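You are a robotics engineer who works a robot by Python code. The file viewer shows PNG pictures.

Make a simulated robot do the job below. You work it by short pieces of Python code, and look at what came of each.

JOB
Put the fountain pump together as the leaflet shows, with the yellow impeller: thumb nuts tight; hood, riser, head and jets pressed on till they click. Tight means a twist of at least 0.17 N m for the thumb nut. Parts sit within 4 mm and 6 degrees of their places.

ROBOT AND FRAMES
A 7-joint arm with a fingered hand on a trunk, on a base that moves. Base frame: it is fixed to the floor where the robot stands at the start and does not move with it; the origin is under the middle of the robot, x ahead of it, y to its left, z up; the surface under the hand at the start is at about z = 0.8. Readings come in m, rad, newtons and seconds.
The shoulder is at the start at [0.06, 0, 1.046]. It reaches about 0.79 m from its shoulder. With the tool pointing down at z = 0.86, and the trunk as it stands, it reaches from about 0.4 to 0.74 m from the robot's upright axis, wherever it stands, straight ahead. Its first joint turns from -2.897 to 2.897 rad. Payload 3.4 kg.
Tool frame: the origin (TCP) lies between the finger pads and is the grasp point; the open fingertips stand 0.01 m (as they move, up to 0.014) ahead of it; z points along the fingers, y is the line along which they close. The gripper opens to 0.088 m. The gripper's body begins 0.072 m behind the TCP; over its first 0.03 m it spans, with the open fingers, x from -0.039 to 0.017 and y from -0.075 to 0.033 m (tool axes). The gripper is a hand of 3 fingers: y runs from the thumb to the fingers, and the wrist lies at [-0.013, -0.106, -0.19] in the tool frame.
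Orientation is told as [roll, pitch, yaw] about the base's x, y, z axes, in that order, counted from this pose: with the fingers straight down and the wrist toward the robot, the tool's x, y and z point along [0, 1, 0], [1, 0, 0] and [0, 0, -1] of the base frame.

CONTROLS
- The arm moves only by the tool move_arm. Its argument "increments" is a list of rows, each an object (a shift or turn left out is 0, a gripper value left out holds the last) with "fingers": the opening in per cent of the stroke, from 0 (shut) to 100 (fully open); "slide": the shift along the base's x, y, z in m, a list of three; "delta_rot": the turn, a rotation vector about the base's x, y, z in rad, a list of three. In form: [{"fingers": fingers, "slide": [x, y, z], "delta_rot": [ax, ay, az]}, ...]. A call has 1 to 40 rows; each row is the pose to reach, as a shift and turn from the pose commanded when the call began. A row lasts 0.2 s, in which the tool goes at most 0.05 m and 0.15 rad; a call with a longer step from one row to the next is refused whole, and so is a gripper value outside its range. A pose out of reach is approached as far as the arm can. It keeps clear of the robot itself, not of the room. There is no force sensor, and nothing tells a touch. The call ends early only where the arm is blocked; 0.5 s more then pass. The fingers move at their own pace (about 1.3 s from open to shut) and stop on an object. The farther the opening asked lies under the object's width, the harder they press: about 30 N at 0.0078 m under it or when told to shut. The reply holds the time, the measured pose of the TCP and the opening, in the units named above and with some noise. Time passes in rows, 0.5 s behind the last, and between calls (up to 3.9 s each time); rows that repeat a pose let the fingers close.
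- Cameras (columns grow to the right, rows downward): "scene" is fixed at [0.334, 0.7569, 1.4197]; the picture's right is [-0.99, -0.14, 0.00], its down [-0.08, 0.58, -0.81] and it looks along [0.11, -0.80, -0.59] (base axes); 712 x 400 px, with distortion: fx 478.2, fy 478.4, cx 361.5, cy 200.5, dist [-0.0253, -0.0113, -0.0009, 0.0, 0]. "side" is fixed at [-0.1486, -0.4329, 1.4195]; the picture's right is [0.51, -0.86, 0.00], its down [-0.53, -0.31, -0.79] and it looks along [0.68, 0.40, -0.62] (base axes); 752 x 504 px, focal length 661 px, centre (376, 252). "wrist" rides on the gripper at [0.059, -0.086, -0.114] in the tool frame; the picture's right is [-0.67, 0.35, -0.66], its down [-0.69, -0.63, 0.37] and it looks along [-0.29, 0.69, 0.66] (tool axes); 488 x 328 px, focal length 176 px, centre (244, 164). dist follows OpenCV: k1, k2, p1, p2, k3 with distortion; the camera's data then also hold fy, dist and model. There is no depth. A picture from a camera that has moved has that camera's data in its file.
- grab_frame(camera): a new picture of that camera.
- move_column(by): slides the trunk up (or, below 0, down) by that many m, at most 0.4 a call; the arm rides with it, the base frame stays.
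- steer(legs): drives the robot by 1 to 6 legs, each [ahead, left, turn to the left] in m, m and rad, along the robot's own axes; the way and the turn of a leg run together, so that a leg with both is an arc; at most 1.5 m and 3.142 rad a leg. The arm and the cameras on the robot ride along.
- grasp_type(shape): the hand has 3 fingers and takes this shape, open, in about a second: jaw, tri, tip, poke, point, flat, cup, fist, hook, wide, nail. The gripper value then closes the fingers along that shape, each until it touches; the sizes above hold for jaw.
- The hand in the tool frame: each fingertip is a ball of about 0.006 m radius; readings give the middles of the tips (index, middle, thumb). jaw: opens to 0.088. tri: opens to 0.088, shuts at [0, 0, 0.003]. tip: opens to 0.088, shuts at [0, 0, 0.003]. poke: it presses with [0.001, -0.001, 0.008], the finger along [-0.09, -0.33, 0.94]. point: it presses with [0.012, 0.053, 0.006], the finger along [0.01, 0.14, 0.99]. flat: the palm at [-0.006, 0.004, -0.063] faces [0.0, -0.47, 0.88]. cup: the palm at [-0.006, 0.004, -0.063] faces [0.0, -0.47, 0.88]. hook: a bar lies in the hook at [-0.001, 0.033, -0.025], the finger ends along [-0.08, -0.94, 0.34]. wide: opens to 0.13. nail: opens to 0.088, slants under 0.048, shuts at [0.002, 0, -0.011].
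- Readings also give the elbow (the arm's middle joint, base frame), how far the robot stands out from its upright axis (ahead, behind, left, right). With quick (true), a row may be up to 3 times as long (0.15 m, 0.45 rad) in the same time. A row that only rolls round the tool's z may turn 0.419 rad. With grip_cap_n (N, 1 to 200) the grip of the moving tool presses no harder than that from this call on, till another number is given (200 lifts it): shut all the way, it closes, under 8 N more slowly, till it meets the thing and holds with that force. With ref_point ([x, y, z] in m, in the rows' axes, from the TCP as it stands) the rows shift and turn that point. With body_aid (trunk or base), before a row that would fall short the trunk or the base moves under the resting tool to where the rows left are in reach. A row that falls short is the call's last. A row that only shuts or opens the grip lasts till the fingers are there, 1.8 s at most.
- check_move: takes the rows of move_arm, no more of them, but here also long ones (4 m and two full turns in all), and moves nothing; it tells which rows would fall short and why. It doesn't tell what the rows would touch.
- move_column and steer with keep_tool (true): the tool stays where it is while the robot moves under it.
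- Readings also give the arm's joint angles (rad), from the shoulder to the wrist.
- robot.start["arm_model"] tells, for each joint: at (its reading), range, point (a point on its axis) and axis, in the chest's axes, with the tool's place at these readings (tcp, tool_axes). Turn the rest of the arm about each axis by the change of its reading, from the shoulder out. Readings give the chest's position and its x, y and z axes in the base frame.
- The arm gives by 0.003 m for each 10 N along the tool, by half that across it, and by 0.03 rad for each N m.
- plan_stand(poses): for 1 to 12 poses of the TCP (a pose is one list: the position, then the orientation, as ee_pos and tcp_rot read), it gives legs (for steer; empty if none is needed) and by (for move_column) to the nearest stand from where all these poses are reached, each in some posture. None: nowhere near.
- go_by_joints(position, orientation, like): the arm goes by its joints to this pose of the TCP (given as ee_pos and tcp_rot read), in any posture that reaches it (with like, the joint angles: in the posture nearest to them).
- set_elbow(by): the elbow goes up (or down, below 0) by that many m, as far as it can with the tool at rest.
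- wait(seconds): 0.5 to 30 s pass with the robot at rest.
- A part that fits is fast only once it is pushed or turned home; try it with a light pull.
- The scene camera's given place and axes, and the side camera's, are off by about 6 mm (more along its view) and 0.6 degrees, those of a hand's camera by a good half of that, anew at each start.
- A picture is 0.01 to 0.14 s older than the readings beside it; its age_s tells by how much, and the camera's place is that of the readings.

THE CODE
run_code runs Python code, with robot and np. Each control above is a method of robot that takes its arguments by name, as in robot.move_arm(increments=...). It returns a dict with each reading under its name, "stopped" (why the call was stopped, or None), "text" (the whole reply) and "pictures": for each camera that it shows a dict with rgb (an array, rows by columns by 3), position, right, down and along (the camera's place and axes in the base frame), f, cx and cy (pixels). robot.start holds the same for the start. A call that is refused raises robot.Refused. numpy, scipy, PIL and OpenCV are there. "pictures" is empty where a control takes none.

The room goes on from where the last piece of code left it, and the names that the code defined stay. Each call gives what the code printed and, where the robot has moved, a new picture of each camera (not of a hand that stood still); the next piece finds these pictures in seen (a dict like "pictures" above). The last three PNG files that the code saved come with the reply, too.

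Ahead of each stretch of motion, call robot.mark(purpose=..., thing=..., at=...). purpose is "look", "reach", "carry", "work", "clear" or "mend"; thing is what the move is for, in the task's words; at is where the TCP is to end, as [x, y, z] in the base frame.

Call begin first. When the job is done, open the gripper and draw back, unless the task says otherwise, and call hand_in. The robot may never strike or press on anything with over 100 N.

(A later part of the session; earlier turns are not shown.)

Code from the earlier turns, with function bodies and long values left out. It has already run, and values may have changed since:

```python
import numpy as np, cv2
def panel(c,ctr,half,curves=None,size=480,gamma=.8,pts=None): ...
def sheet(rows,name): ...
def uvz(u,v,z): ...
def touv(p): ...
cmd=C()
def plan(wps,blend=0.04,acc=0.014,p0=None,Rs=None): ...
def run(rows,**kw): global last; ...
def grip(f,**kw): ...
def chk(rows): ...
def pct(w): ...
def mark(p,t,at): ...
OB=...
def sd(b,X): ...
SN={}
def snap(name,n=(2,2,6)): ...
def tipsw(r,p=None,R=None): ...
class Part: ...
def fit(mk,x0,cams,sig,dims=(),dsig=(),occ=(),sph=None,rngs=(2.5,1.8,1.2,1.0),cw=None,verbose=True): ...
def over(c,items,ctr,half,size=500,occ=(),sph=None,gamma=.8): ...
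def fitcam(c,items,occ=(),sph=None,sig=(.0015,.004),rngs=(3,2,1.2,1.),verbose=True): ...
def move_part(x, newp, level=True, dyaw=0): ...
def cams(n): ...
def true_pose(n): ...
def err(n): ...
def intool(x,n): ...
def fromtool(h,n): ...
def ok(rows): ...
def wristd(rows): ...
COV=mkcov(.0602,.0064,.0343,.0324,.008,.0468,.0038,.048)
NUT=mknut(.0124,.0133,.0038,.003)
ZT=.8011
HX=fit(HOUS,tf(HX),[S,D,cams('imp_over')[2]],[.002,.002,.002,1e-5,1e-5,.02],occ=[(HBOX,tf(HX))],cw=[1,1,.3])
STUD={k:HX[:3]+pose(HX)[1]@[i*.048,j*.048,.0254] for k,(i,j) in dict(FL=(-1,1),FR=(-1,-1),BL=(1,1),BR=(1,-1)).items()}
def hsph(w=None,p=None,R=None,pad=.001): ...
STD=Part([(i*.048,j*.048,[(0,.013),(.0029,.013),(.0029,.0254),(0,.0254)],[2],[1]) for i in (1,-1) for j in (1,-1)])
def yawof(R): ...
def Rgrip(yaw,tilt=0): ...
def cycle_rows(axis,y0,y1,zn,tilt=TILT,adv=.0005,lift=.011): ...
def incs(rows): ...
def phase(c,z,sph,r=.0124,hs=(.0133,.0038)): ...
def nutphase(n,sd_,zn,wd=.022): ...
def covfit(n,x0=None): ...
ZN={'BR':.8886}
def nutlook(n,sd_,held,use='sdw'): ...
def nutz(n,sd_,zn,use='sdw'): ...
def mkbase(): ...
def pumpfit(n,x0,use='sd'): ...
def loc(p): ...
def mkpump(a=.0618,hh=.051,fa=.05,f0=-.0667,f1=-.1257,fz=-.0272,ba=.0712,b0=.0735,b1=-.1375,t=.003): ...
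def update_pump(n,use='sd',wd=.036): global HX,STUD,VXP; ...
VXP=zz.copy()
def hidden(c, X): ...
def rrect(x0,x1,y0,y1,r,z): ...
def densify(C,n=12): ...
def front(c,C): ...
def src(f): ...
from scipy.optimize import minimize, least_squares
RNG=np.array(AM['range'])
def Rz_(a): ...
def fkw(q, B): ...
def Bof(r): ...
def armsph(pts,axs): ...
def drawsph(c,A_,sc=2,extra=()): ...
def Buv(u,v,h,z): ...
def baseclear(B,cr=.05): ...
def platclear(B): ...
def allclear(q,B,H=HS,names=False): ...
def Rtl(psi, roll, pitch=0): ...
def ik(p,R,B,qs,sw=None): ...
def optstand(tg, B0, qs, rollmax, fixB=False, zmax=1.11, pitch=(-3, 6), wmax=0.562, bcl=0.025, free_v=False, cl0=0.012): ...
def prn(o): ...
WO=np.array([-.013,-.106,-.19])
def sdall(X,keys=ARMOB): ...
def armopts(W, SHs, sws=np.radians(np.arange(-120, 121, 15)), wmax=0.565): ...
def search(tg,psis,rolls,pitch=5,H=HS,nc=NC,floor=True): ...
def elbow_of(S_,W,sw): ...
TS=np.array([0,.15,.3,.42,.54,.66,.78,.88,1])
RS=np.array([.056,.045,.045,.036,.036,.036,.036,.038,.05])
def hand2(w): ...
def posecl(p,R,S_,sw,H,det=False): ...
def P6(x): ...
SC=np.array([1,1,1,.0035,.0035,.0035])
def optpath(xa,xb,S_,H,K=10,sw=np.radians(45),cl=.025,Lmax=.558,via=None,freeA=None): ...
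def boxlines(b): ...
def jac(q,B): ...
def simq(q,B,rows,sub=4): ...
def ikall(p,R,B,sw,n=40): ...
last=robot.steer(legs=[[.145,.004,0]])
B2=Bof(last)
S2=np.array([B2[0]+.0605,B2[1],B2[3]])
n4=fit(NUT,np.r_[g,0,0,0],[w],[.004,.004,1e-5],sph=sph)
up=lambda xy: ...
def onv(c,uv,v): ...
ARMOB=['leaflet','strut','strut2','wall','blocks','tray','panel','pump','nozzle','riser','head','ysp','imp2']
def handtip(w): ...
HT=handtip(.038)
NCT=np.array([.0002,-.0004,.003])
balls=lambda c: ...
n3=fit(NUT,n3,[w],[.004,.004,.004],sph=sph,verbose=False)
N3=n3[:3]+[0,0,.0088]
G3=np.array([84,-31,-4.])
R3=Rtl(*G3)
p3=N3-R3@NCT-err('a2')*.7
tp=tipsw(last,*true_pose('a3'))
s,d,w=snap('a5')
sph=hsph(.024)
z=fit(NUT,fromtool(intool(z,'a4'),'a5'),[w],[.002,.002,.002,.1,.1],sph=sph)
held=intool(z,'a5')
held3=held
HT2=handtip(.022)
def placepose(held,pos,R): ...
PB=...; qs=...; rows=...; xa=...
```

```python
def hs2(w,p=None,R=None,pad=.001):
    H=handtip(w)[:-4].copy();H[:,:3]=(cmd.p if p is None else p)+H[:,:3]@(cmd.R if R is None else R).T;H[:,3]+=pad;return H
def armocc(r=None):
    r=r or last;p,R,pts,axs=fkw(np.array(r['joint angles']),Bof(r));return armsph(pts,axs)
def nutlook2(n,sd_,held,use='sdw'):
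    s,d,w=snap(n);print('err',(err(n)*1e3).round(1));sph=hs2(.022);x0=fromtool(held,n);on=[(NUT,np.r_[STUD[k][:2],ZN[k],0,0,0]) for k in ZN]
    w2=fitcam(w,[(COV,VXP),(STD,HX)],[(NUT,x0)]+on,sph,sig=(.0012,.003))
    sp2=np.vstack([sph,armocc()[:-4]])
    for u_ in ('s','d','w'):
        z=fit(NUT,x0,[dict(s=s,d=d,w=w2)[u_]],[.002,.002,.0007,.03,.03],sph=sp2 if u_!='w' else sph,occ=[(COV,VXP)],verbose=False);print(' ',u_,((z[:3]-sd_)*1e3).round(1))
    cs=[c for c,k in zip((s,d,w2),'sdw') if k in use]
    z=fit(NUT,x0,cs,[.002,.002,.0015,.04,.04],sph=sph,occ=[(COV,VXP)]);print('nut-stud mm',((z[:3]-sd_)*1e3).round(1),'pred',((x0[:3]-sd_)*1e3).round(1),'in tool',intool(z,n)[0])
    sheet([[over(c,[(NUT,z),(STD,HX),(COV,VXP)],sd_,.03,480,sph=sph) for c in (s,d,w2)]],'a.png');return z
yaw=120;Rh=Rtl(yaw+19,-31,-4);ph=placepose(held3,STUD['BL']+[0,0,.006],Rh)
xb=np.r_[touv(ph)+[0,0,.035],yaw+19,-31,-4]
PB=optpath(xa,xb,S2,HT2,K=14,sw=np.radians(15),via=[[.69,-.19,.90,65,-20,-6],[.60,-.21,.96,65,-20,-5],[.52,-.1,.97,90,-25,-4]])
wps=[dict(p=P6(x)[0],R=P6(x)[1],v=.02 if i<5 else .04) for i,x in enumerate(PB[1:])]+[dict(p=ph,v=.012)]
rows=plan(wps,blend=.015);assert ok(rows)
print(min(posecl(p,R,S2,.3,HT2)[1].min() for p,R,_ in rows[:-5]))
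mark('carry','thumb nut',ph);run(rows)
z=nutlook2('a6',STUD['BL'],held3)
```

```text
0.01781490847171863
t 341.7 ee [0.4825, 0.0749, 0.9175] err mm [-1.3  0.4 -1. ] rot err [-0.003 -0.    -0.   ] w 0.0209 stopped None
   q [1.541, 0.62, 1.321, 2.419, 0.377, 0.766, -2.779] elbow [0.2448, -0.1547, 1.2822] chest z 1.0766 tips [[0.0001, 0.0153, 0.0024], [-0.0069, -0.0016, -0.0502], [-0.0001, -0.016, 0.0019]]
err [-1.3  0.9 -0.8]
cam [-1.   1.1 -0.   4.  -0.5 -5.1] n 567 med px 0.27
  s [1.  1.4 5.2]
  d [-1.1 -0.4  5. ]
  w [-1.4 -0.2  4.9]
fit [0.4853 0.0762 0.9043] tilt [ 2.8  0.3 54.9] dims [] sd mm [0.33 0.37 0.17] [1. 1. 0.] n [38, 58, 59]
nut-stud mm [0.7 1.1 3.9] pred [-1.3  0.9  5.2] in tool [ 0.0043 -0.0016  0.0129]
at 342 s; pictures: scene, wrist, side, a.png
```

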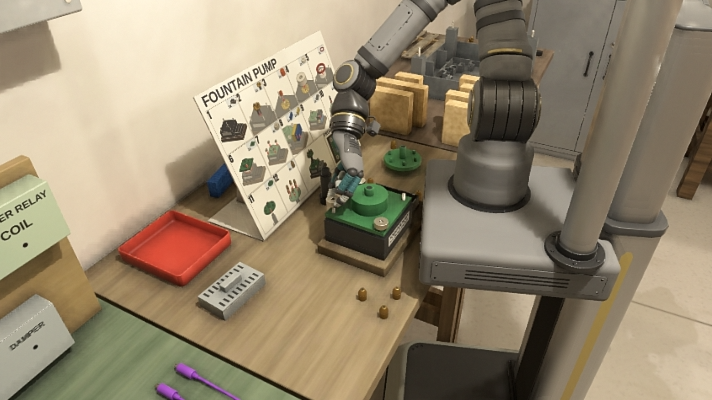

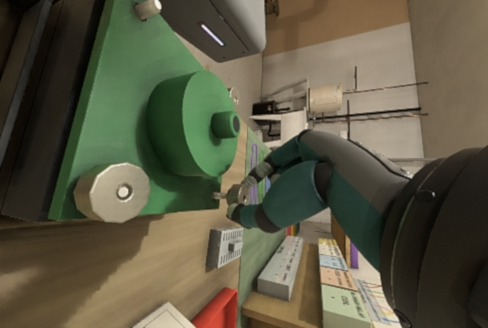

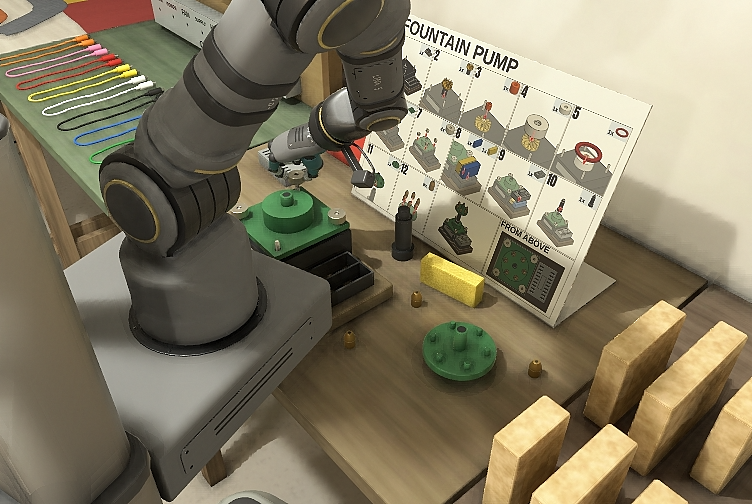

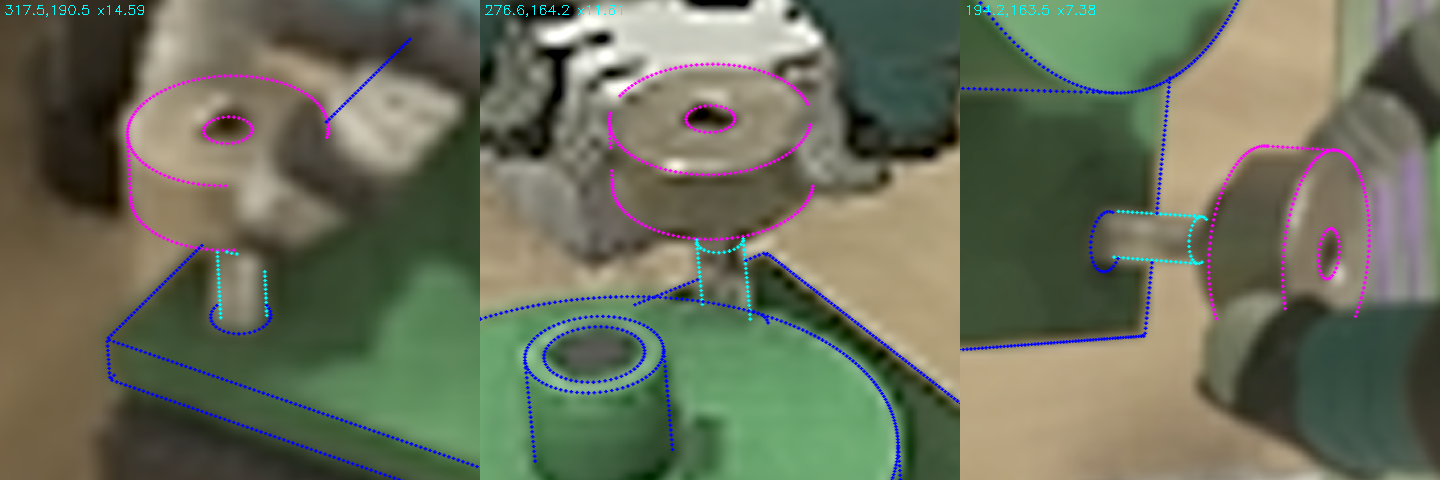

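```python
ST1=Part([(0,0,[(0,-.0125),(.003,-.0125),(.003,-.001),(0,0)],[],[1])])
def lateral(n,sd_,z,w2=None,sph=None):
    # per camera: sideways offset of nut's axis foot from the stud, both measured in that picture
    A=[];b=[];W_=[]
    for c,k,wt in zip(cams(n),'sdw',(.5,1,1.3)):
        e=np.cross(sd_-c['position'],[0,0,1.]);e/=np.linalg.norm(e)
        zs=fit(ST1,np.r_[sd_,0,0,0],[c],[.002,.002,1e-6],sph=sph,occ=[(NUT,z),(COV,VXP)],verbose=False,rngs=(2,1.5,1))
        zn=fit(NUT,z,[c],[.002,.002,.0005,.003,.003],sph=sph,occ=[(COV,VXP)],verbose=False,rngs=(2,1.5,1))
        print(k,e.round(2),'stud',round((zs[:3]-sd_)@e*1e3,2),'nut',round((zn[:3]-sd_)@e*1e3,2));A.append(e[:2]*wt);b.append((zn[:3]-zs[:3])@e*wt)
    x=np.linalg.lstsq(np.array(A),np.array(b),rcond=None)[0];print('offset mm',(x*1e3).round(2));return x
off=lateral('a6',STUD['BL'],z,sph=hs2(.022))
sheet([[panel(c,STUD['BL']+[0,0,.003],.02,None,480) for c in cams('a6')]],'a.png')
```

```text
s [-0.98 -0.22  0.  ] stud -0.8 nut -1.42
d [ 0.63 -0.78  0.  ] stud -0.2 nut -0.6
w [ 0.93 -0.36  0.  ] stud -1.3 nut -0.99
offset mm [0.64 0.95]
at 342 s; pictures: a.png
```

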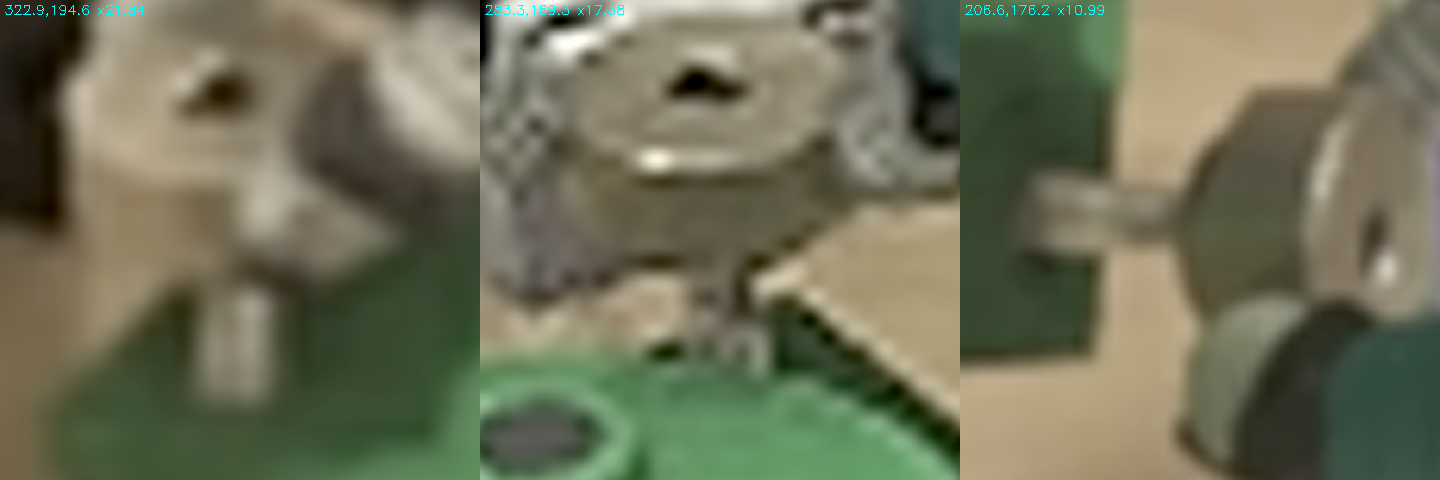

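```python
sd_=STUD['BL'];zz=z.copy();zz[3:5]*=.7
pn,Rn=move_part(zz,np.r_[z[:2]-off,.9022]);pe=pn+[0,0,.8935-.9022]
rows=plan([dict(p=pn,R=Rn,v=.002,b=.0005),dict(p=pe,v=.003)]);assert ok(rows)
held3=intool(z,'a6');mark('carry','thumb nut',pe);run(rows)
z=nutlook2('a7',sd_,held3)
```

```text
t 343.9 ee [0.4833, 0.0737, 0.9091] err mm [ 0.2 -0.3  1.4] rot err [ 0.001 -0.002  0.001] w 0.0209 stopped None
   q [1.531, 0.691, 1.328, 2.426, 0.251, 0.703, -2.683] elbow [0.2478, -0.167, 1.2739] chest z 1.0769 tips [[0.0001, 0.0153, 0.0024], [-0.0069, -0.0016, -0.0502], [-0.0001, -0.016, 0.0019]]
err [1.2 0.8 1.2]
cam [-1.4  0.1  1.2 -3.6 -0.8 -1.8] n 544 med px 0.3
  s [ 1.5  0.9 -5. ]
  d [ 0.8  0.6 -5. ]
  w [ 1.1  1.2 -4.8]
fit [0.4855 0.0753 0.8952] tilt [-2.4  1.6 55. ] dims [] sd mm [0.26 0.34 0.17] [0.9 1.  0. ] n [43, 58, 59]
nut-stud mm [ 0.9  0.2 -5.2] pred [ 2.6  0.1 -4.8] in tool [ 0.0058 -0.0007  0.0126]
at 344 s; pictures: scene, wrist, side, a.png
```

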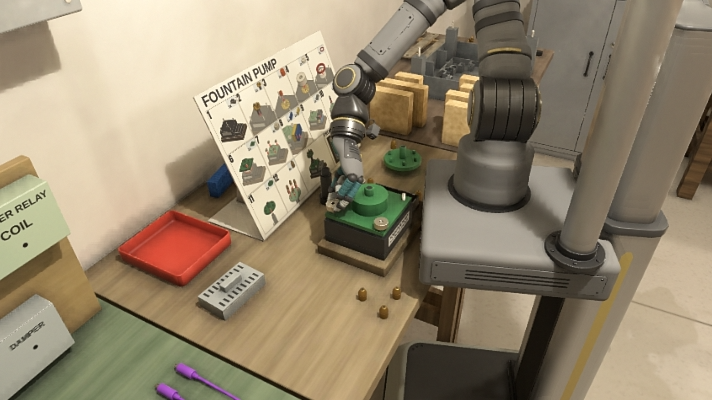

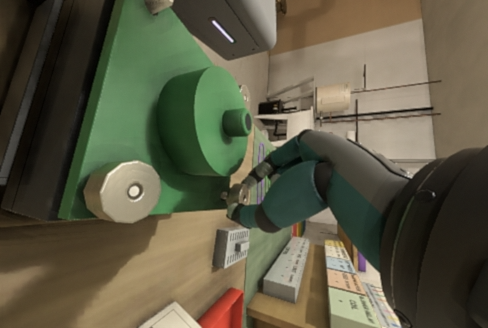

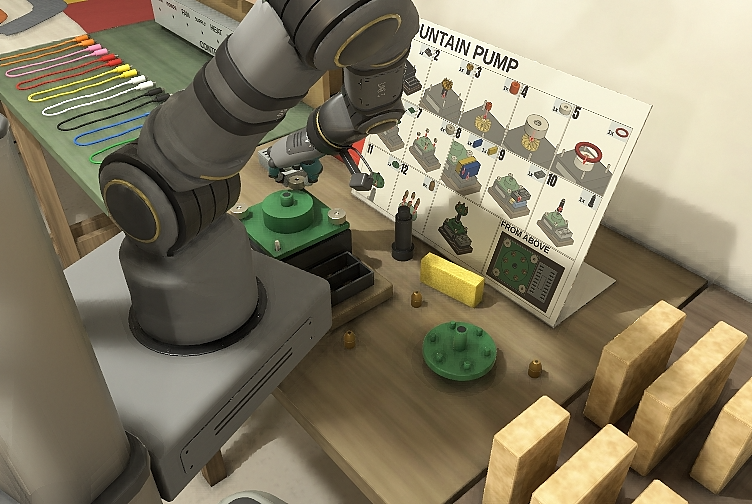

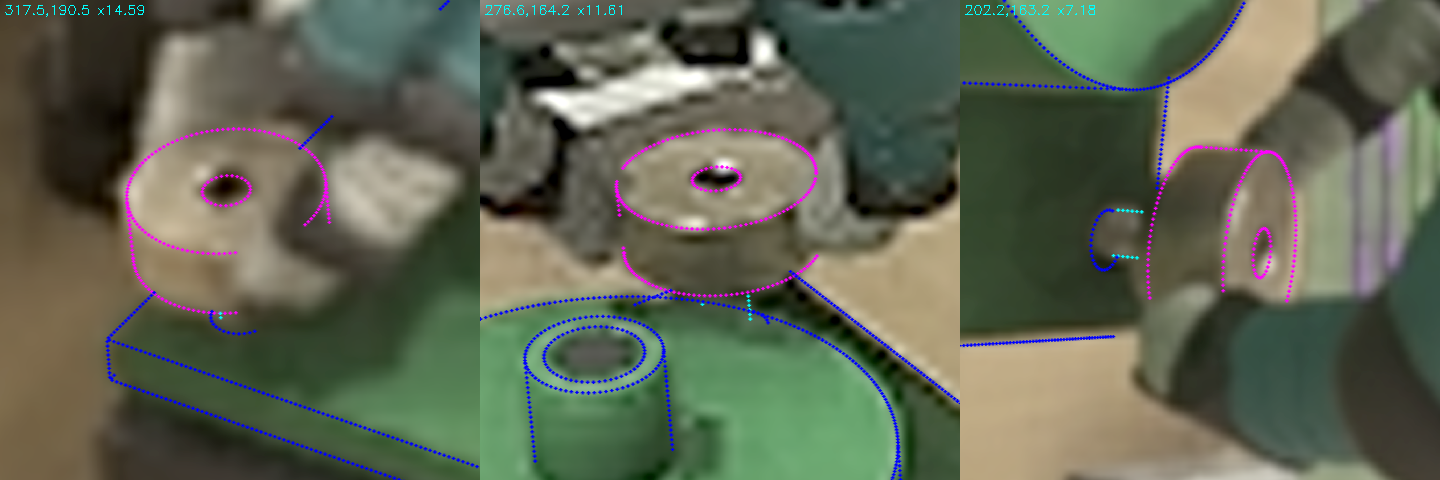

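```python
s,d,w=cams('a5');n4b=fit(NUT,n4,[w],[.004,.004,.003],sph=hs2(.022,SN['a5']['p'],SN['a5']['R']),occ=[(NUT,fromtool(held,'a5'))]);print(touv(n4b[:3]))
n4a=fit(NUT,np.r_[n4[:2],.8026,0,0,0],[cams('a2')[2]],[.004,.004,1e-5],sph=hs2(.04,SN['a2']['p'],SN['a2']['R']));print(touv(n4a[:3]))
n4b=fit(NUT,np.r_[n4[:2],.8026,0,0,0],[w],[.004,.004,1e-5],sph=hs2(.022,SN['a5']['p'],SN['a5']['R']));print(touv(n4b[:3]))
n4=(n4a+n4b)/2;N4=n4[:3]+[0,0,.0085];HT=handtip(.036);out=[]
for pit in (-6,-4,-2,0,2):
    for psi in range(-16,12,2):
        for ro in range(44,72,1):
            R=Rtl(psi,ro,pit);p=N4-R@NCT
            if np.linalg.norm(p+R@WO-S2)>.563: continue
            L,c=posecl(p,R,S2,np.radians(40),HT);out.append((c.min(),L,psi,ro,pit))
out=np.array(sorted(out,reverse=True))
for k in out[:8]:
    R=Rtl(*k[2:]);print(k.round(4),touv(N4-R@NCT+R@WO).round(3),posecl(N4-R@NCT,R,S2,np.radians(40),HT,True)[1])
```

```text
fit [ 0.7094 -0.2919  0.8018] tilt [ 0. -0. -0.] dims [] sd mm [1.73 0.96 0.9 ] [0. 0. 0.] n [65]
[ 0.7658 -0.0451  0.8018]
fit [ 0.7096 -0.2919  0.8026] tilt [ 0. -0.  0.] dims [] sd mm [0.29 0.21 0.01] [0. 0. 0.] n [63]
[ 0.7659 -0.045   0.8026]
fit [ 0.7078 -0.2928  0.8026] tilt [ 0. -0. -0.] dims [] sd mm [0.29 0.23 0.01] [0. 0. 0.] n [65]
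[ 0.7646 -0.0464  0.8026]
[ 0.0118  0.561   2.     50.     -6.    ] [ 0.654 -0.206  0.913] {'leaflet': (0.012, -3), 'strut': (0.02, 22), 'strut2': (0.027, 42), 'wall': (0.012, 7), 'blocks': (0.013, -1)}
[ 0.0116  0.5601  0.     52.     -4.    ] [ 0.652 -0.206  0.912] {'leaflet': (0.012, -2), 'strut': (0.02, 22), 'strut2': (0.028, 42), 'wall': (0.012, 7), 'blocks': (0.012, -1)}
[ 0.0115  0.559  -2.     54.     -2.    ] [ 0.65  -0.206  0.91 ] {'leaflet': (0.012, -2), 'strut': (0.021, 22), 'strut2': (0.029, 42), 'wall': (0.012, 7), 'blocks': (0.012, -1)}
[ 0.0113  0.5576 -4.     56.      0.    ] [ 0.648 -0.205  0.908] {'leaflet': (0.012, -2), 'strut': (0.021, 22), 'strut2': (0.03, 42), 'wall': (0.012, 7), 'blocks': (0.011, -1)}
[ 0.0111  0.5539 -2.     53.     -6.    ] [ 0.644 -0.204  0.905] {'leaflet': (0.011, 42), 'strut': (0.02, 22), 'strut2': (0.027, 42), 'wall': (0.013, 7), 'blocks': (0.011, -1)}
[ 0.0111  0.5526 -4.     55.     -4.    ] [ 0.642 -0.203  0.903] {'leaflet': (0.011, -2), 'strut': (0.02, 22), 'strut2': (0.027, 42), 'wall': (0.013, 7), 'blocks': (0.011, -1)}
[ 0.0111  0.5595 -4.     56.      2.    ] [ 0.652 -0.206  0.912] {'leaflet': (0.012, -2), 'strut': (0.021, 22), 'strut2': (0.031, 42), 'wall': (0.011, 7), 'blocks': (0.012, -1)}
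[ 0.011   0.5585  0.     52.     -6.    ] [ 0.649 -0.206  0.908] {'leaflet': (0.012, -2), 'strut': (0.02, 22), 'strut2': (0.028, 42), 'wall': (0.012, 7), 'blocks': (0.011, -1)}
at 344 s; pictures: none, as the robot has not moved
```

```python
G4=np.array([-2,54,-2.]);R4=Rtl(*G4);p4=N4-R4@NCT
def x6(p,R):
    psi=yawof(R)+19;pit=np.degrees(np.arcsin(-R[2,1]));Rr=Rgrip(psi-19,pit).T@R;return np.r_[touv(p),psi,np.degrees(np.arctan2(Rr[0,2],Rr[0,0])),pit]
xa=x6(cmd.p+[.004,-.006,.04],cmd.R);print(xa)
xb=np.r_[touv(p4)+[-.002,-.008,.022],G4]
PC=optpath(xa,xb,S2,HT,K=18,sw=np.radians(30),cl=.022,via=[[.52,-.05,.97,70,-5,-3],[.60,-.19,.97,15,10,-2],[.70,-.17,.91,-10,30,-2],[.745,-.10,.865,-8,45,-2]])
for x in PC: print(x.round(3),posecl(*P6(x),S2,np.radians(30),HT,True))
rel=[(cmd.p+[0,0,-.0012],cmd.R,None),(cmd.p+[0,0,-.0015],cmd.R,pct(.036)),(cmd.p+[0,0,-.001],cmd.R,pct(.036))]
wps=[dict(p=P6(PC[0])[0],v=.02)]+[dict(p=P6(x)[0],R=P6(x)[1],v=.04 if i<11 else .02) for i,x in enumerate(PC[1:])]
rows=rel+plan(wps,blend=.015);qs=simq(last['joint angles'],B2,rows);print(len(rows),wristd(rows),np.minimum(qs-RNG[:,0],RNG[:,1]-qs).min(0).round(2),chk(rows)[:200])
for q in qs[::3]: print(q.round(2),touv(fkw(q,B2)[2][3]).round(2),allclear(q,B2,HT,True))
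```

```text
[  0.4384   0.2229   0.9477 138.9567 -30.1978  -2.1876]
[  0.438   0.223   0.948 138.957 -30.198  -2.188] (np.float64(0.2784856511373193), {'nozzle': (0.021, 0)})
[  0.449   0.186   0.95  130.307 -26.215  -2.391] (np.float64(0.27934208298333923), {'nozzle': (0.022, 0)})
[  0.46    0.149   0.953 121.643 -22.242  -2.572] (np.float64(0.2853414151165294), {'nozzle': (0.024, 0)})
[  0.47    0.111   0.955 112.922 -18.291  -2.737] (np.float64(0.29613011748438106), {'nozzle': (0.039, 3)})
[  0.48    0.074   0.956 104.091 -14.371  -2.896] (np.float64(0.3111755285924238), {})
[  0.49    0.037   0.958  95.098 -10.484  -3.059] (np.float64(0.32981444173341135), {})
[ 0.501  0.     0.959 85.9   -6.623 -3.235] (np.float64(0.3512829633508937), {})
[ 0.512 -0.036  0.96  76.491 -2.766 -3.426] (np.float64(0.3747297517992813), {})
[ 0.523 -0.071  0.96  66.918  1.124 -3.619] (np.float64(0.3992350094950572), {})
[ 0.535 -0.104  0.96  57.309  5.101 -3.782] (np.float64(0.42386466989106175), {})
[ 0.548 -0.133  0.958 47.881  9.23  -3.865] (np.float64(0.44777084018882113), {})
[ 0.562 -0.158  0.956 38.925 13.58  -3.8  ] (np.float64(0.4703120685944351), {'leaflet': (0.036, 7)})
[ 0.579 -0.177  0.951 30.78  18.213 -3.514] (np.float64(0.4911484455573833), {'leaflet': (0.021, 7)})
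[ 0.6   -0.187  0.945 23.765 23.164 -2.92 ] (np.float64(0.5103209694630185), {'leaflet': (0.025, 3)})
[ 0.622 -0.19   0.938 18.012 28.442 -2.269] (np.float64(0.5275300936885802), {'leaflet': (0.034, 0)})
[ 0.644 -0.186  0.93  13.49  33.985 -1.766] (np.float64(0.5420190223386059), {})
[ 0.667 -0.175  0.92   9.943 39.639 -1.535] (np.float64(0.5525931996694818), {'leaflet': (0.032, 19)})
[ 0.692 -0.153  0.905  6.835 45.155 -1.595] (np.float64(0.5580136187307467), {'leaflet': (0.036, 22), 'blocks': (0.028, 35)})
[ 0.722 -0.116  0.879  3.311 50.186 -1.842] (np.float64(0.5580983020358069), {'leaflet': (0.014, 42), 'blocks': (0.02, 37)})
[ 0.764 -0.056  0.835 -2.    54.    -2.   ] (np.float64(0.555293926639675), {'leaflet': (0.007, 42), 'strut': (0.024, 22), 'wall': (0.014, 7), 'blocks': (0.006, -1)})
43 (np.float64(0.268), np.float64(0.557)) [0.84 0.55 1.02 0.15 2.34 0.74 0.32] every row is in reach
fingertips at the last pose, as now bent (base frame): [[0.718, -0.305, 0.834], [0.685, -0.342, 0.858], [0.689, -0.295, 0.833]]
[ 1.52  0.69  1.32  2.42  0.25  0.7  -2.68] [ 0.29 -0.08  1.27] ({'pump': (np.float64(0.009), 38), 'nozzle': (np.float64(0.007), 27)}, np.float64(0.0954))
[ 1.57  0.66  1.39  2.41  0.27  0.75 -2.66] [ 0.28 -0.08  1.28] ({'pump': (np.float64(0.023), 38), 'nozzle': (np.float64(0.012), 23)}, np.float64(0.1089))
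[ 1.84  0.56  1.55  2.38  0.32  0.88 -2.56] [ 0.24 -0.07  1.3 ] ({'nozzle': (np.float64(0.022), 19)}, np.float64(0.1392))
[ 2.02  0.46  1.49  2.3   0.33  0.97 -2.42] [ 0.21 -0.05  1.31] ({'nozzle': (np.float64(0.044), 22)}, np.float64(0.1432))
[ 1.97  0.45  1.26  2.14  0.31  1.04 -2.22] [ 0.22 -0.06  1.31] ({}, np.float64(0.1462))
[ 1.87  0.54  1.03  1.93  0.26  1.09 -1.96] [ 0.23 -0.08  1.29] ({}, np.float64(0.1481))
[ 1.77  0.66  0.86  1.69  0.25  1.13 -1.69] [ 0.24 -0.1   1.27] ({}, np.float64(0.1472))
[ 1.68  0.79  0.75  1.47  0.26  1.16 -1.46] [ 0.26 -0.12  1.24] ({'leaflet': (np.float64(0.034), 26)}, np.float64(0.1432))
[ 1.61  0.88  0.69  1.32  0.28  1.18 -1.31] [ 0.28 -0.13  1.22] ({'leaflet': (np.float64(0.019), 26)}, np.float64(0.1383))
[ 1.53  0.99  0.64  1.15  0.3   1.21 -1.14] [ 0.3  -0.14  1.2 ] ({'leaflet': (np.float64(0.028), 22)}, np.float64(0.1307))
[ 1.44  1.12  0.61  0.95  0.34  1.25 -0.97] [ 0.32 -0.14  1.16] ({'leaflet': (np.float64(0.041), 38)}, np.float64(0.1205))
[ 1.34  1.27  0.61  0.78  0.39  1.26 -0.83] [ 0.35 -0.14  1.12] ({'leaflet': (np.float64(0.032), 38), 'blocks': (np.float64(0.037), 54)}, np.float64(0.1035))
[ 1.27  1.38  0.64  0.74  0.45  1.17 -0.76] [ 0.36 -0.13  1.1 ] ({'leaflet': (np.float64(0.029), 61), 'blocks': (np.float64(0.022), 55)}, np.float64(0.0767))
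[ 1.21  1.45  0.67  0.77  0.49  1.03 -0.76] [ 0.38 -0.12  1.08] ({'leaflet': (np.float64(-0.018), 61), 'strut': (np.float64(0.029), 38), 'strut2': (np.float64(0.045), 38), 'wall': (np.float64(0.034), 26), 'blocks': (np.float64(-0.01), 16)}, np.float64(0.0471))
[ 1.16  1.51  0.69  0.77  0.53  0.93 -0.76] [ 0.39 -0.11  1.06] ({'leaflet': (np.float64(0.007), 61), 'strut': (np.float64(0.024), 41), 'strut2': (np.float64(0.042), 61), 'wall': (np.float64(0.014), 26), 'blocks': (np.float64(0.006), 16)}, np.float64(0.0245))
at 344 s; pictures: scene, wrist, side
```

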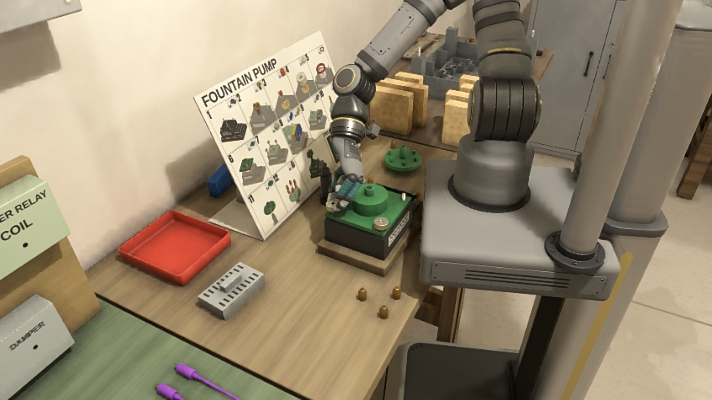

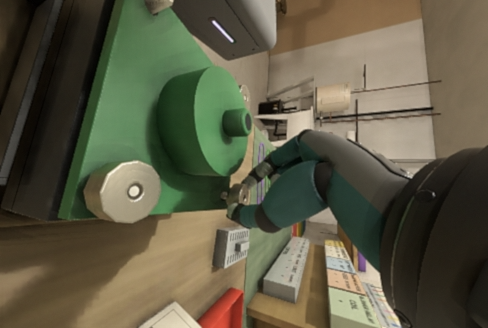

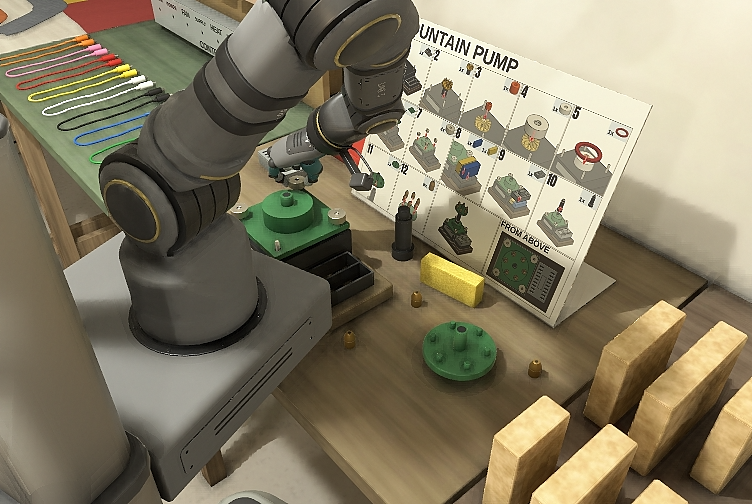

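```python
def posecl2(p,R,S_,sw,H):
    # wrist as a short cylinder along joint 6's axis
    W=p+R@WO;E_,L=elbow_of(S_,W,sw);a6=np.cross(W-E_,R@[0,.6013,.799]);a6/=np.linalg.norm(a6)+1e-9
    X=np.vstack([E_+(W-E_)*TS[:-1,None],W+a6*.018,W-a6*.018,p+H[:,:3]@R.T]);r=np.r_[RS[:-1],.041,.041,H[:,3]]
    return L,X,r
def optpath2(X,S_,H,sw=np.radians(30),cl=.02,Lmax=.559,keys=None,zmin=.018,wpen=3,it=60):
    X=np.array(X,float);K=len(X)-2;xa,xb=X[0],X[-1];keys=keys or ARMOB
    def pen(x):
        p,R=P6(x);L,Xs,r=posecl2(p,R,S_,sw,H);c=sdall(Xs,keys)-r;zl=(Xs[:,2]-r).min()
        return np.array([np.linalg.norm(np.maximum(cl-c,0)),max(L-Lmax,0)*3+max(.25-L,0)*3,max(ZT+zmin-zl,0)])
    def f(y):
        Y=np.vstack([xa,y.reshape(K,6)/SC,xb]);Ys=Y*SC
        return np.r_[(np.diff(Ys,axis=0)*1.).ravel(),(np.diff(Ys,2,axis=0)*3).ravel(),np.concatenate([pen(x) for x in Y[1:-1]])*wpen]
    from scipy.sparse import lil_matrix
    sp=lil_matrix((6*(K+1)+6*K+3*K,6*K))
    for k in range(K):
        for j in range(6):
            for i in (k,k+1): sp[6*i+j,6*k+j]=1
            for i in (k-1,k,k+1):
                if 0<=i<K: sp[6*(K+1)+6*i+j,6*k+j]=1
            sp[12*K+6+3*k:12*K+9+3*k,6*k+j]=1
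    o=least_squares(f,(X[1:-1]*SC).ravel(),jac_sparsity=sp,max_nfev=it)
    return np.vstack([xa,o.x.reshape(K,6)/SC,xb])
def resample(Vv,n):
    Vv=np.array(Vv,float);tt=np.r_[0,np.cumsum(np.linalg.norm(np.diff(Vv*SC,axis=0),axis=1))];return np.array([np.interp(np.linspace(0,tt[-1],n),tt,Vv[:,i]) for i in range(6)]).T
def rep(x,S_,H,sw=np.radians(30)):
    L,X,r=posecl2(*P6(x),S_,sw,H);return round(L,3),{k:(float(round((sd(OB[k],X)-r).min(),3)),int((sd(OB[k],X)-r).argmin())-10) for k in ARMOB if (sd(OB[k],X)-r).min()<.025}
# best hover pose
def fh(x):
    L,X,r=posecl2(*P6(x),S2,np.radians(30),HT);return np.r_[np.maximum(.022-(sdall(X)-r),0)*3,max(L-.56,0)*10,(x[:3]-touv(p4)-[0,0,.022])*[1,.5,3],(x[3:]-G4)*.0006]
xb=least_squares(fh,np.r_[touv(p4)+[0,0,.022],G4],x_scale=1/SC).x;print(xb.round(3),rep(xb,S2,HT),rep(np.r_[touv(p4),G4],S2,HT))
best=None
for via in ([[.66,-.19,.92,0,15,-2],[.73,-.17,.89,-15,28,0],[.765,-.12,.86,-12,40,0]],[[.66,-.19,.92,30,5,-2],[.73,-.17,.88,25,20,-2],[.765,-.12,.85,15,35,-2]],[[.66,-.2,.92,-10,25,-2],[.72,-.19,.90,-35,45,0],[.77,-.13,.86,-25,55,0]]):
    P_=optpath2(resample([[.58,-.18,.955,30,12,-3]]+via+[xb],22),S2,HT,keys=['leaflet','strut','strut2','wall','blocks'])
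    m=min((sdall(posecl2(*P6(x),S2,.5,HT)[1])-posecl2(*P6(x),S2,.5,HT)[2]).min() for x in resample(P_,80));ln=np.linalg.norm(np.diff(P_*SC,axis=0),axis=1).sum();print(m,ln)
    if best is None or m>best[0]: best=(m,P_)
for x in best[1]: print(x.round(3),rep(x,S2,HT))
```

```text
[  0.76   -0.051   0.834 -14.097  66.841  16.328] (np.float64(0.542), {'leaflet': (0.016, 37), 'strut': (0.023, 24), 'wall': (0.02, 7), 'blocks': (0.015, -1)}) (np.float64(0.559), {'leaflet': (0.011, -3), 'strut': (0.021, 22), 'wall': (0.012, 7), 'blocks': (0.016, -1)})
0.01340619377241984 0.4130157759789459
0.013406858896465035 0.4130115488869856
0.013403997963241418 0.4130095342510833
[ 0.58  -0.18   0.955 30.    12.    -3.   ] (np.float64(0.475), {'leaflet': (0.022, 7)})
[ 0.589 -0.182  0.95  26.222 15.406 -1.172] (np.float64(0.486), {'leaflet': (0.018, 7)})
[ 0.599 -0.182  0.944 22.521 18.771  0.711] (np.float64(0.496), {'leaflet': (0.02, 7)})
[ 0.61  -0.182  0.938 18.886 22.098  2.632] (np.float64(0.506), {'leaflet': (0.023, 3)})
[ 0.621 -0.18   0.932 15.306 25.393  4.575] (np.float64(0.515), {})
[ 0.632 -0.177  0.927 11.777 28.655  6.529] (np.float64(0.523), {})
[ 0.643 -0.174  0.921  8.302 31.882  8.481] (np.float64(0.531), {})
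[ 0.654 -0.171  0.915  4.887 35.066 10.421] (np.float64(0.538), {'leaflet': (0.022, 19)})
[ 0.666 -0.167  0.909  1.546 38.197 12.336] (np.float64(0.544), {'leaflet': (0.023, 19)})
[ 0.677 -0.162  0.903 -1.698 41.255 14.21 ] (np.float64(0.549), {})
[ 0.688 -0.157  0.897 -4.812 44.216 16.024] (np.float64(0.553), {})
[ 0.699 -0.152  0.891 -7.748 47.042 17.751] (np.float64(0.556), {})
[  0.71   -0.145   0.886 -10.439  49.682  19.354] (np.float64(0.558), {'leaflet': (0.024, 42)})
[  0.721  -0.138   0.88  -12.791  52.063  20.784] (np.float64(0.559), {'leaflet': (0.02, 42)})
[  0.731  -0.129   0.875 -14.671  54.085  21.971] (np.float64(0.559), {'leaflet': (0.018, 42)})
[  0.741  -0.119   0.87  -15.896  55.607  22.819] (np.float64(0.559), {'leaflet': (0.017, 42)})
[  0.749  -0.106   0.866 -16.546  56.733  23.104] (np.float64(0.558), {'leaflet': (0.018, 42)})
[  0.755  -0.093   0.863 -16.841  57.763  22.692] (np.float64(0.553), {'leaflet': (0.02, 42), 'blocks': (0.022, -1)})
[  0.759  -0.079   0.858 -16.779  59.018  21.717] (np.float64(0.548), {'leaflet': (0.022, 42), 'wall': (0.022, 7), 'blocks': (0.02, -1)})
[  0.761  -0.067   0.852 -16.306  60.837  20.273] (np.float64(0.543), {'leaflet': (0.02, 37), 'wall': (0.02, 7), 'blocks': (0.017, -1)})
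[  0.761  -0.058   0.844 -15.351  63.511  18.433] (np.float64(0.541), {'leaflet': (0.016, 37), 'wall': (0.019, 7), 'blocks': (0.014, -1)})
[  0.76   -0.051   0.834 -14.097  66.841  16.328] (np.float64(0.542), {'leaflet': (0.016, 37), 'strut': (0.023, 24), 'wall': (0.02, 7), 'blocks': (0.015, -1)})
at 344 s; pictures: none, as the robot has not moved
```

```python
PD_=best[1];G4=np.array([-4,56,2.]);R4=Rtl(*G4);p4=N4-R4@NCT
print([rep(x,S2,HT) for x in np.linspace(xb,np.r_[touv(p4),G4],5)])
PP=np.vstack([PC[:12],PD_[:-1:2],PD_[-1:]])
wps=[dict(p=P6(PP[0])[0],v=.02)]+[dict(p=P6(x)[0],R=P6(x)[1],v=.045 if i<11 else .022) for i,x in enumerate(PP[1:])]
rows=rel+plan(wps,blend=.015);qs=simq(last['joint angles'],B2,rows);print(len(rows),wristd(rows),np.minimum(qs-RNG[:,0],RNG[:,1]-qs).min(0).round(2))
cl=[min(v[0] for v in allclear(q,B2,HT,True)[0].values()) if allclear(q,B2,HT,True)[0] else .05 for q in qs];print(np.round(cl,3))
assert ok(rows) and min(cl[5:])>.008
mark('clear','thumb nut',rows[5][0]);run(rows[:3])
s,d,w=snap('a8',(2,2,2));z=fit(NUT,np.r_[STUD['BL'][:2],.8935,0,0,0],[s,d],[.001,.001,.002,.03,.03],sph=hs2(.036),occ=[(COV,VXP)])
assert z[2]<.897
ZN['BL']=z[2]
mark('reach','thumb nut',p4);run(rows[3:])
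s,d,w=snap('a9');print(err('a9'));sph=hs2(.036)
z=fit(NUT,n4,[w],[.003,.003,.002],sph=sph);print(touv(z[:3]));tp=tipsw(last,*true_pose('a9'));print(touv(tp))
sheet([[panel(w,N4+[0,0,.01],.045,balls(w),600,.55),panel(d,uvz(.65,-.17,.9),.13,None,600,.7)]],'a.png')
```

```text
[(np.float64(0.542), {'leaflet': (0.016, 37), 'strut': (0.023, 24), 'wall': (0.02, 7), 'blocks': (0.015, -1)}), (np.float64(0.547), {'leaflet': (0.015, -3), 'strut': (0.022, 24), 'wall': (0.017, 7), 'blocks': (0.014, -1)}), (np.float64(0.552), {'leaflet': (0.013, -3), 'strut': (0.022, 22), 'wall': (0.015, 7), 'blocks': (0.014, -1)}), (np.float64(0.556), {'leaflet': (0.012, -3), 'strut': (0.021, 22), 'wall': (0.013, 7), 'blocks': (0.015, -1)}), (np.float64(0.559), {'leaflet': (0.011, -3), 'strut': (0.021, 22), 'wall': (0.011, 7), 'blocks': (0.016, -1)})]
47 (np.float64(0.268), np.float64(0.558)) [0.84 0.6  1.02 0.15 2.28 0.83 0.32]
[0.007 0.006 0.007 0.012 0.016 0.02  0.022 0.024 0.032 0.05  0.05  0.05  0.05  0.05  0.05  0.05  0.05  0.05  0.047 0.037 0.029 0.023 0.02  0.017 0.019 0.021 0.023 0.026 0.03  0.031 0.027 0.023 0.021
 0.023 0.026 0.03  0.033 0.028 0.024 0.02  0.017 0.016 0.018 0.015 0.011 0.012 0.014]
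t 345.4 ee [0.4837, 0.0738, 0.9048] err mm [ 0.6 -0.2 -1.9] rot err [ 0.001 -0.002  0.001] w 0.0355 stopped None
   q [1.525, 0.695, 1.321, 2.426, 0.248, 0.698, -2.684] elbow [0.248, -0.1666, 1.2709] chest z 1.0769 tips [[0.0, 0.0236, 0.0032], [-0.0068, -0.0023, -0.0397], [0.0001, -0.0236, 0.0018]]
fit [0.4849 0.0755 0.8926] tilt [-0.1 -0.2 -0. ] dims [] sd mm [0.32 0.32 0.21] [1.1 1.1 0. ] n [45, 61]
t 353.9 ee [0.6792, -0.3353, 0.8615] err mm [-1.7  0.2 -1.7] rot err [ 0.005  0.004 -0.001] w 0.0354 stopped None
   q [1.14, 1.347, 0.496, 0.805, 0.497, 0.974, -0.159] elbow [0.3311, -0.2234, 1.1061] chest z 1.0759 tips [[0.0, 0.0236, 0.0032], [-0.0068, -0.0023, -0.0397], [0.0001, -0.0236, 0.0018]]
t 355.2 ee [0.7022, -0.2965, 0.834] err mm [ 0.1 -0.5 -0.2] rot err [-0.002 -0.005 -0.002] w 0.0354 stopped None
   q [1.201, 1.454, 0.649, 0.927, 0.607, 0.834, -0.394] elbow [0.3223, -0.2312, 1.077] chest z 1.076 tips [[0.0, 0.0236, 0.0032], [-0.0068, -0.0023, -0.0397], [0.0001, -0.0236, 0.0018]]
[-0.0003 -0.0002 -0.0008]
fit [ 0.7084 -0.2925  0.8026] tilt [ 0. -0.  0.] dims [] sd mm [0.88 0.31 1.16] [0. 0. 0.] n [56]
[ 0.765  -0.046   0.8026]
[[ 0.7823 -0.0542  0.8257]
 [ 0.7508 -0.0896  0.8431]
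 [ 0.7383 -0.0443  0.8394]]
at 355 s; pictures: scene, wrist, side, a.png
```

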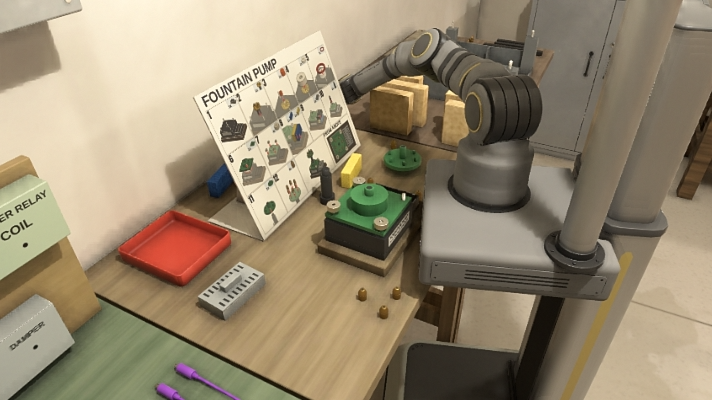

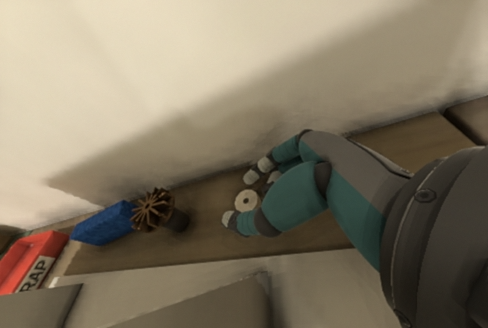

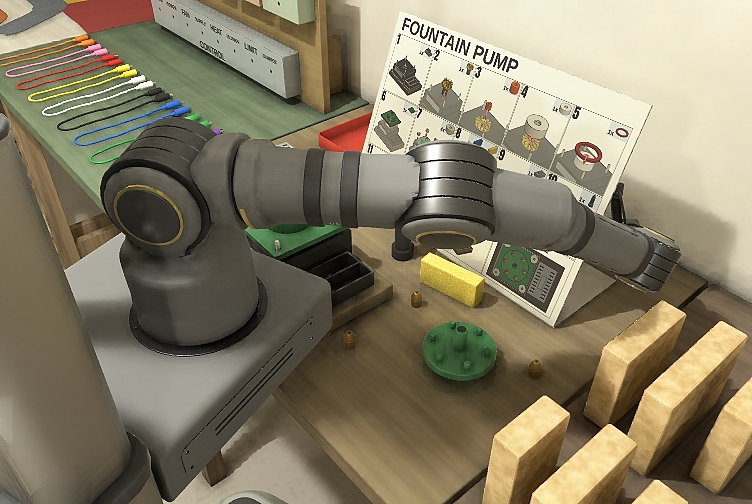

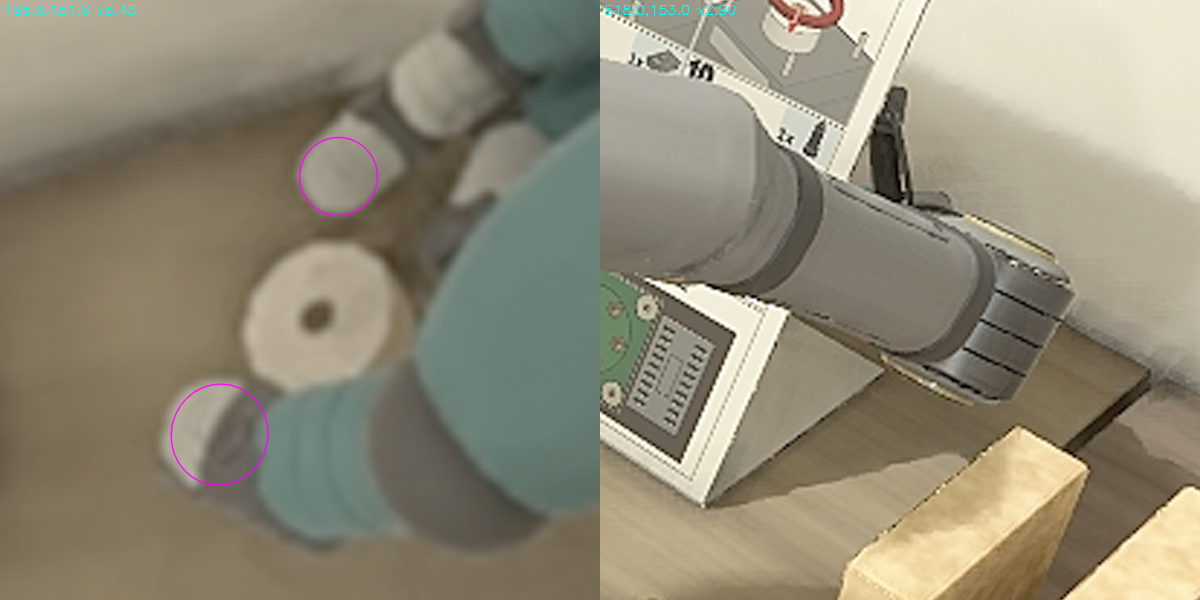

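```python
n4=z;N4=n4[:3]+[0,0,.0083];p4=N4-R4@NCT-err('a9')*[1,1,0]*.7
xm=.35*xb+.65*np.r_[touv(p4),G4];xm[:2]=touv(p4)[:2]+[-.0005,-.001];xm[2]=p4[2]+.013
print(rep(xm,S2,HT))
rows=plan([dict(p=P6(xm)[0],R=P6(xm)[1],v=.015,b=.004),dict(p=p4,R=R4,v=.008)]);assert ok(rows)
mark('reach','thumb nut',p4);run(rows)
s,d,w=snap('b0');print(err('b0'));sph=hs2(.036)
z=fit(NUT,n4,[w],[.002,.002,.001],sph=sph);tp=tipsw(last,*true_pose('b0'));print(touv(z[:3]),touv(tp),touv((tp[0]+tp[2])/2-z[:3]))
sheet([[panel(w,N4,.04,balls(w),600,.55),panel(d,uvz(.65,-.17,.9),.13,None,600,.7)]],'a.png')
```

```text
(np.float64(0.554), {'leaflet': (0.013, -3), 'strut': (0.024, 22), 'wall': (0.012, 7), 'blocks': (0.015, -1)})
t 358.0 ee [0.7079, -0.2949, 0.8121] err mm [-0.1  0.1 -0.3] rot err [0.    0.002 0.003] w 0.0354 stopped None
   q [1.119, 1.571, 0.674, 0.707, 0.518, 0.932, -0.682] elbow [0.3393, -0.2215, 1.0482] chest z 1.0759 tips [[0.0, 0.0236, 0.0032], [-0.0068, -0.0023, -0.0397], [0.0001, -0.0236, 0.0018]]
[ 0.0003  0.0009 -0.0001]
fit [ 0.7085 -0.2924  0.8027] tilt [ 0. -0. -0.] dims [] sd mm [0.49 0.14 0.57] [0. 0. 0.] n [96]
[ 0.7651 -0.0458  0.8027] [[ 0.789  -0.0464  0.8096]
 [ 0.7613 -0.084   0.8289]
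 [ 0.7419 -0.0443  0.8123]] [0.0004 0.0004 0.0082]
at 358 s; pictures: scene, wrist, side, a.png
```

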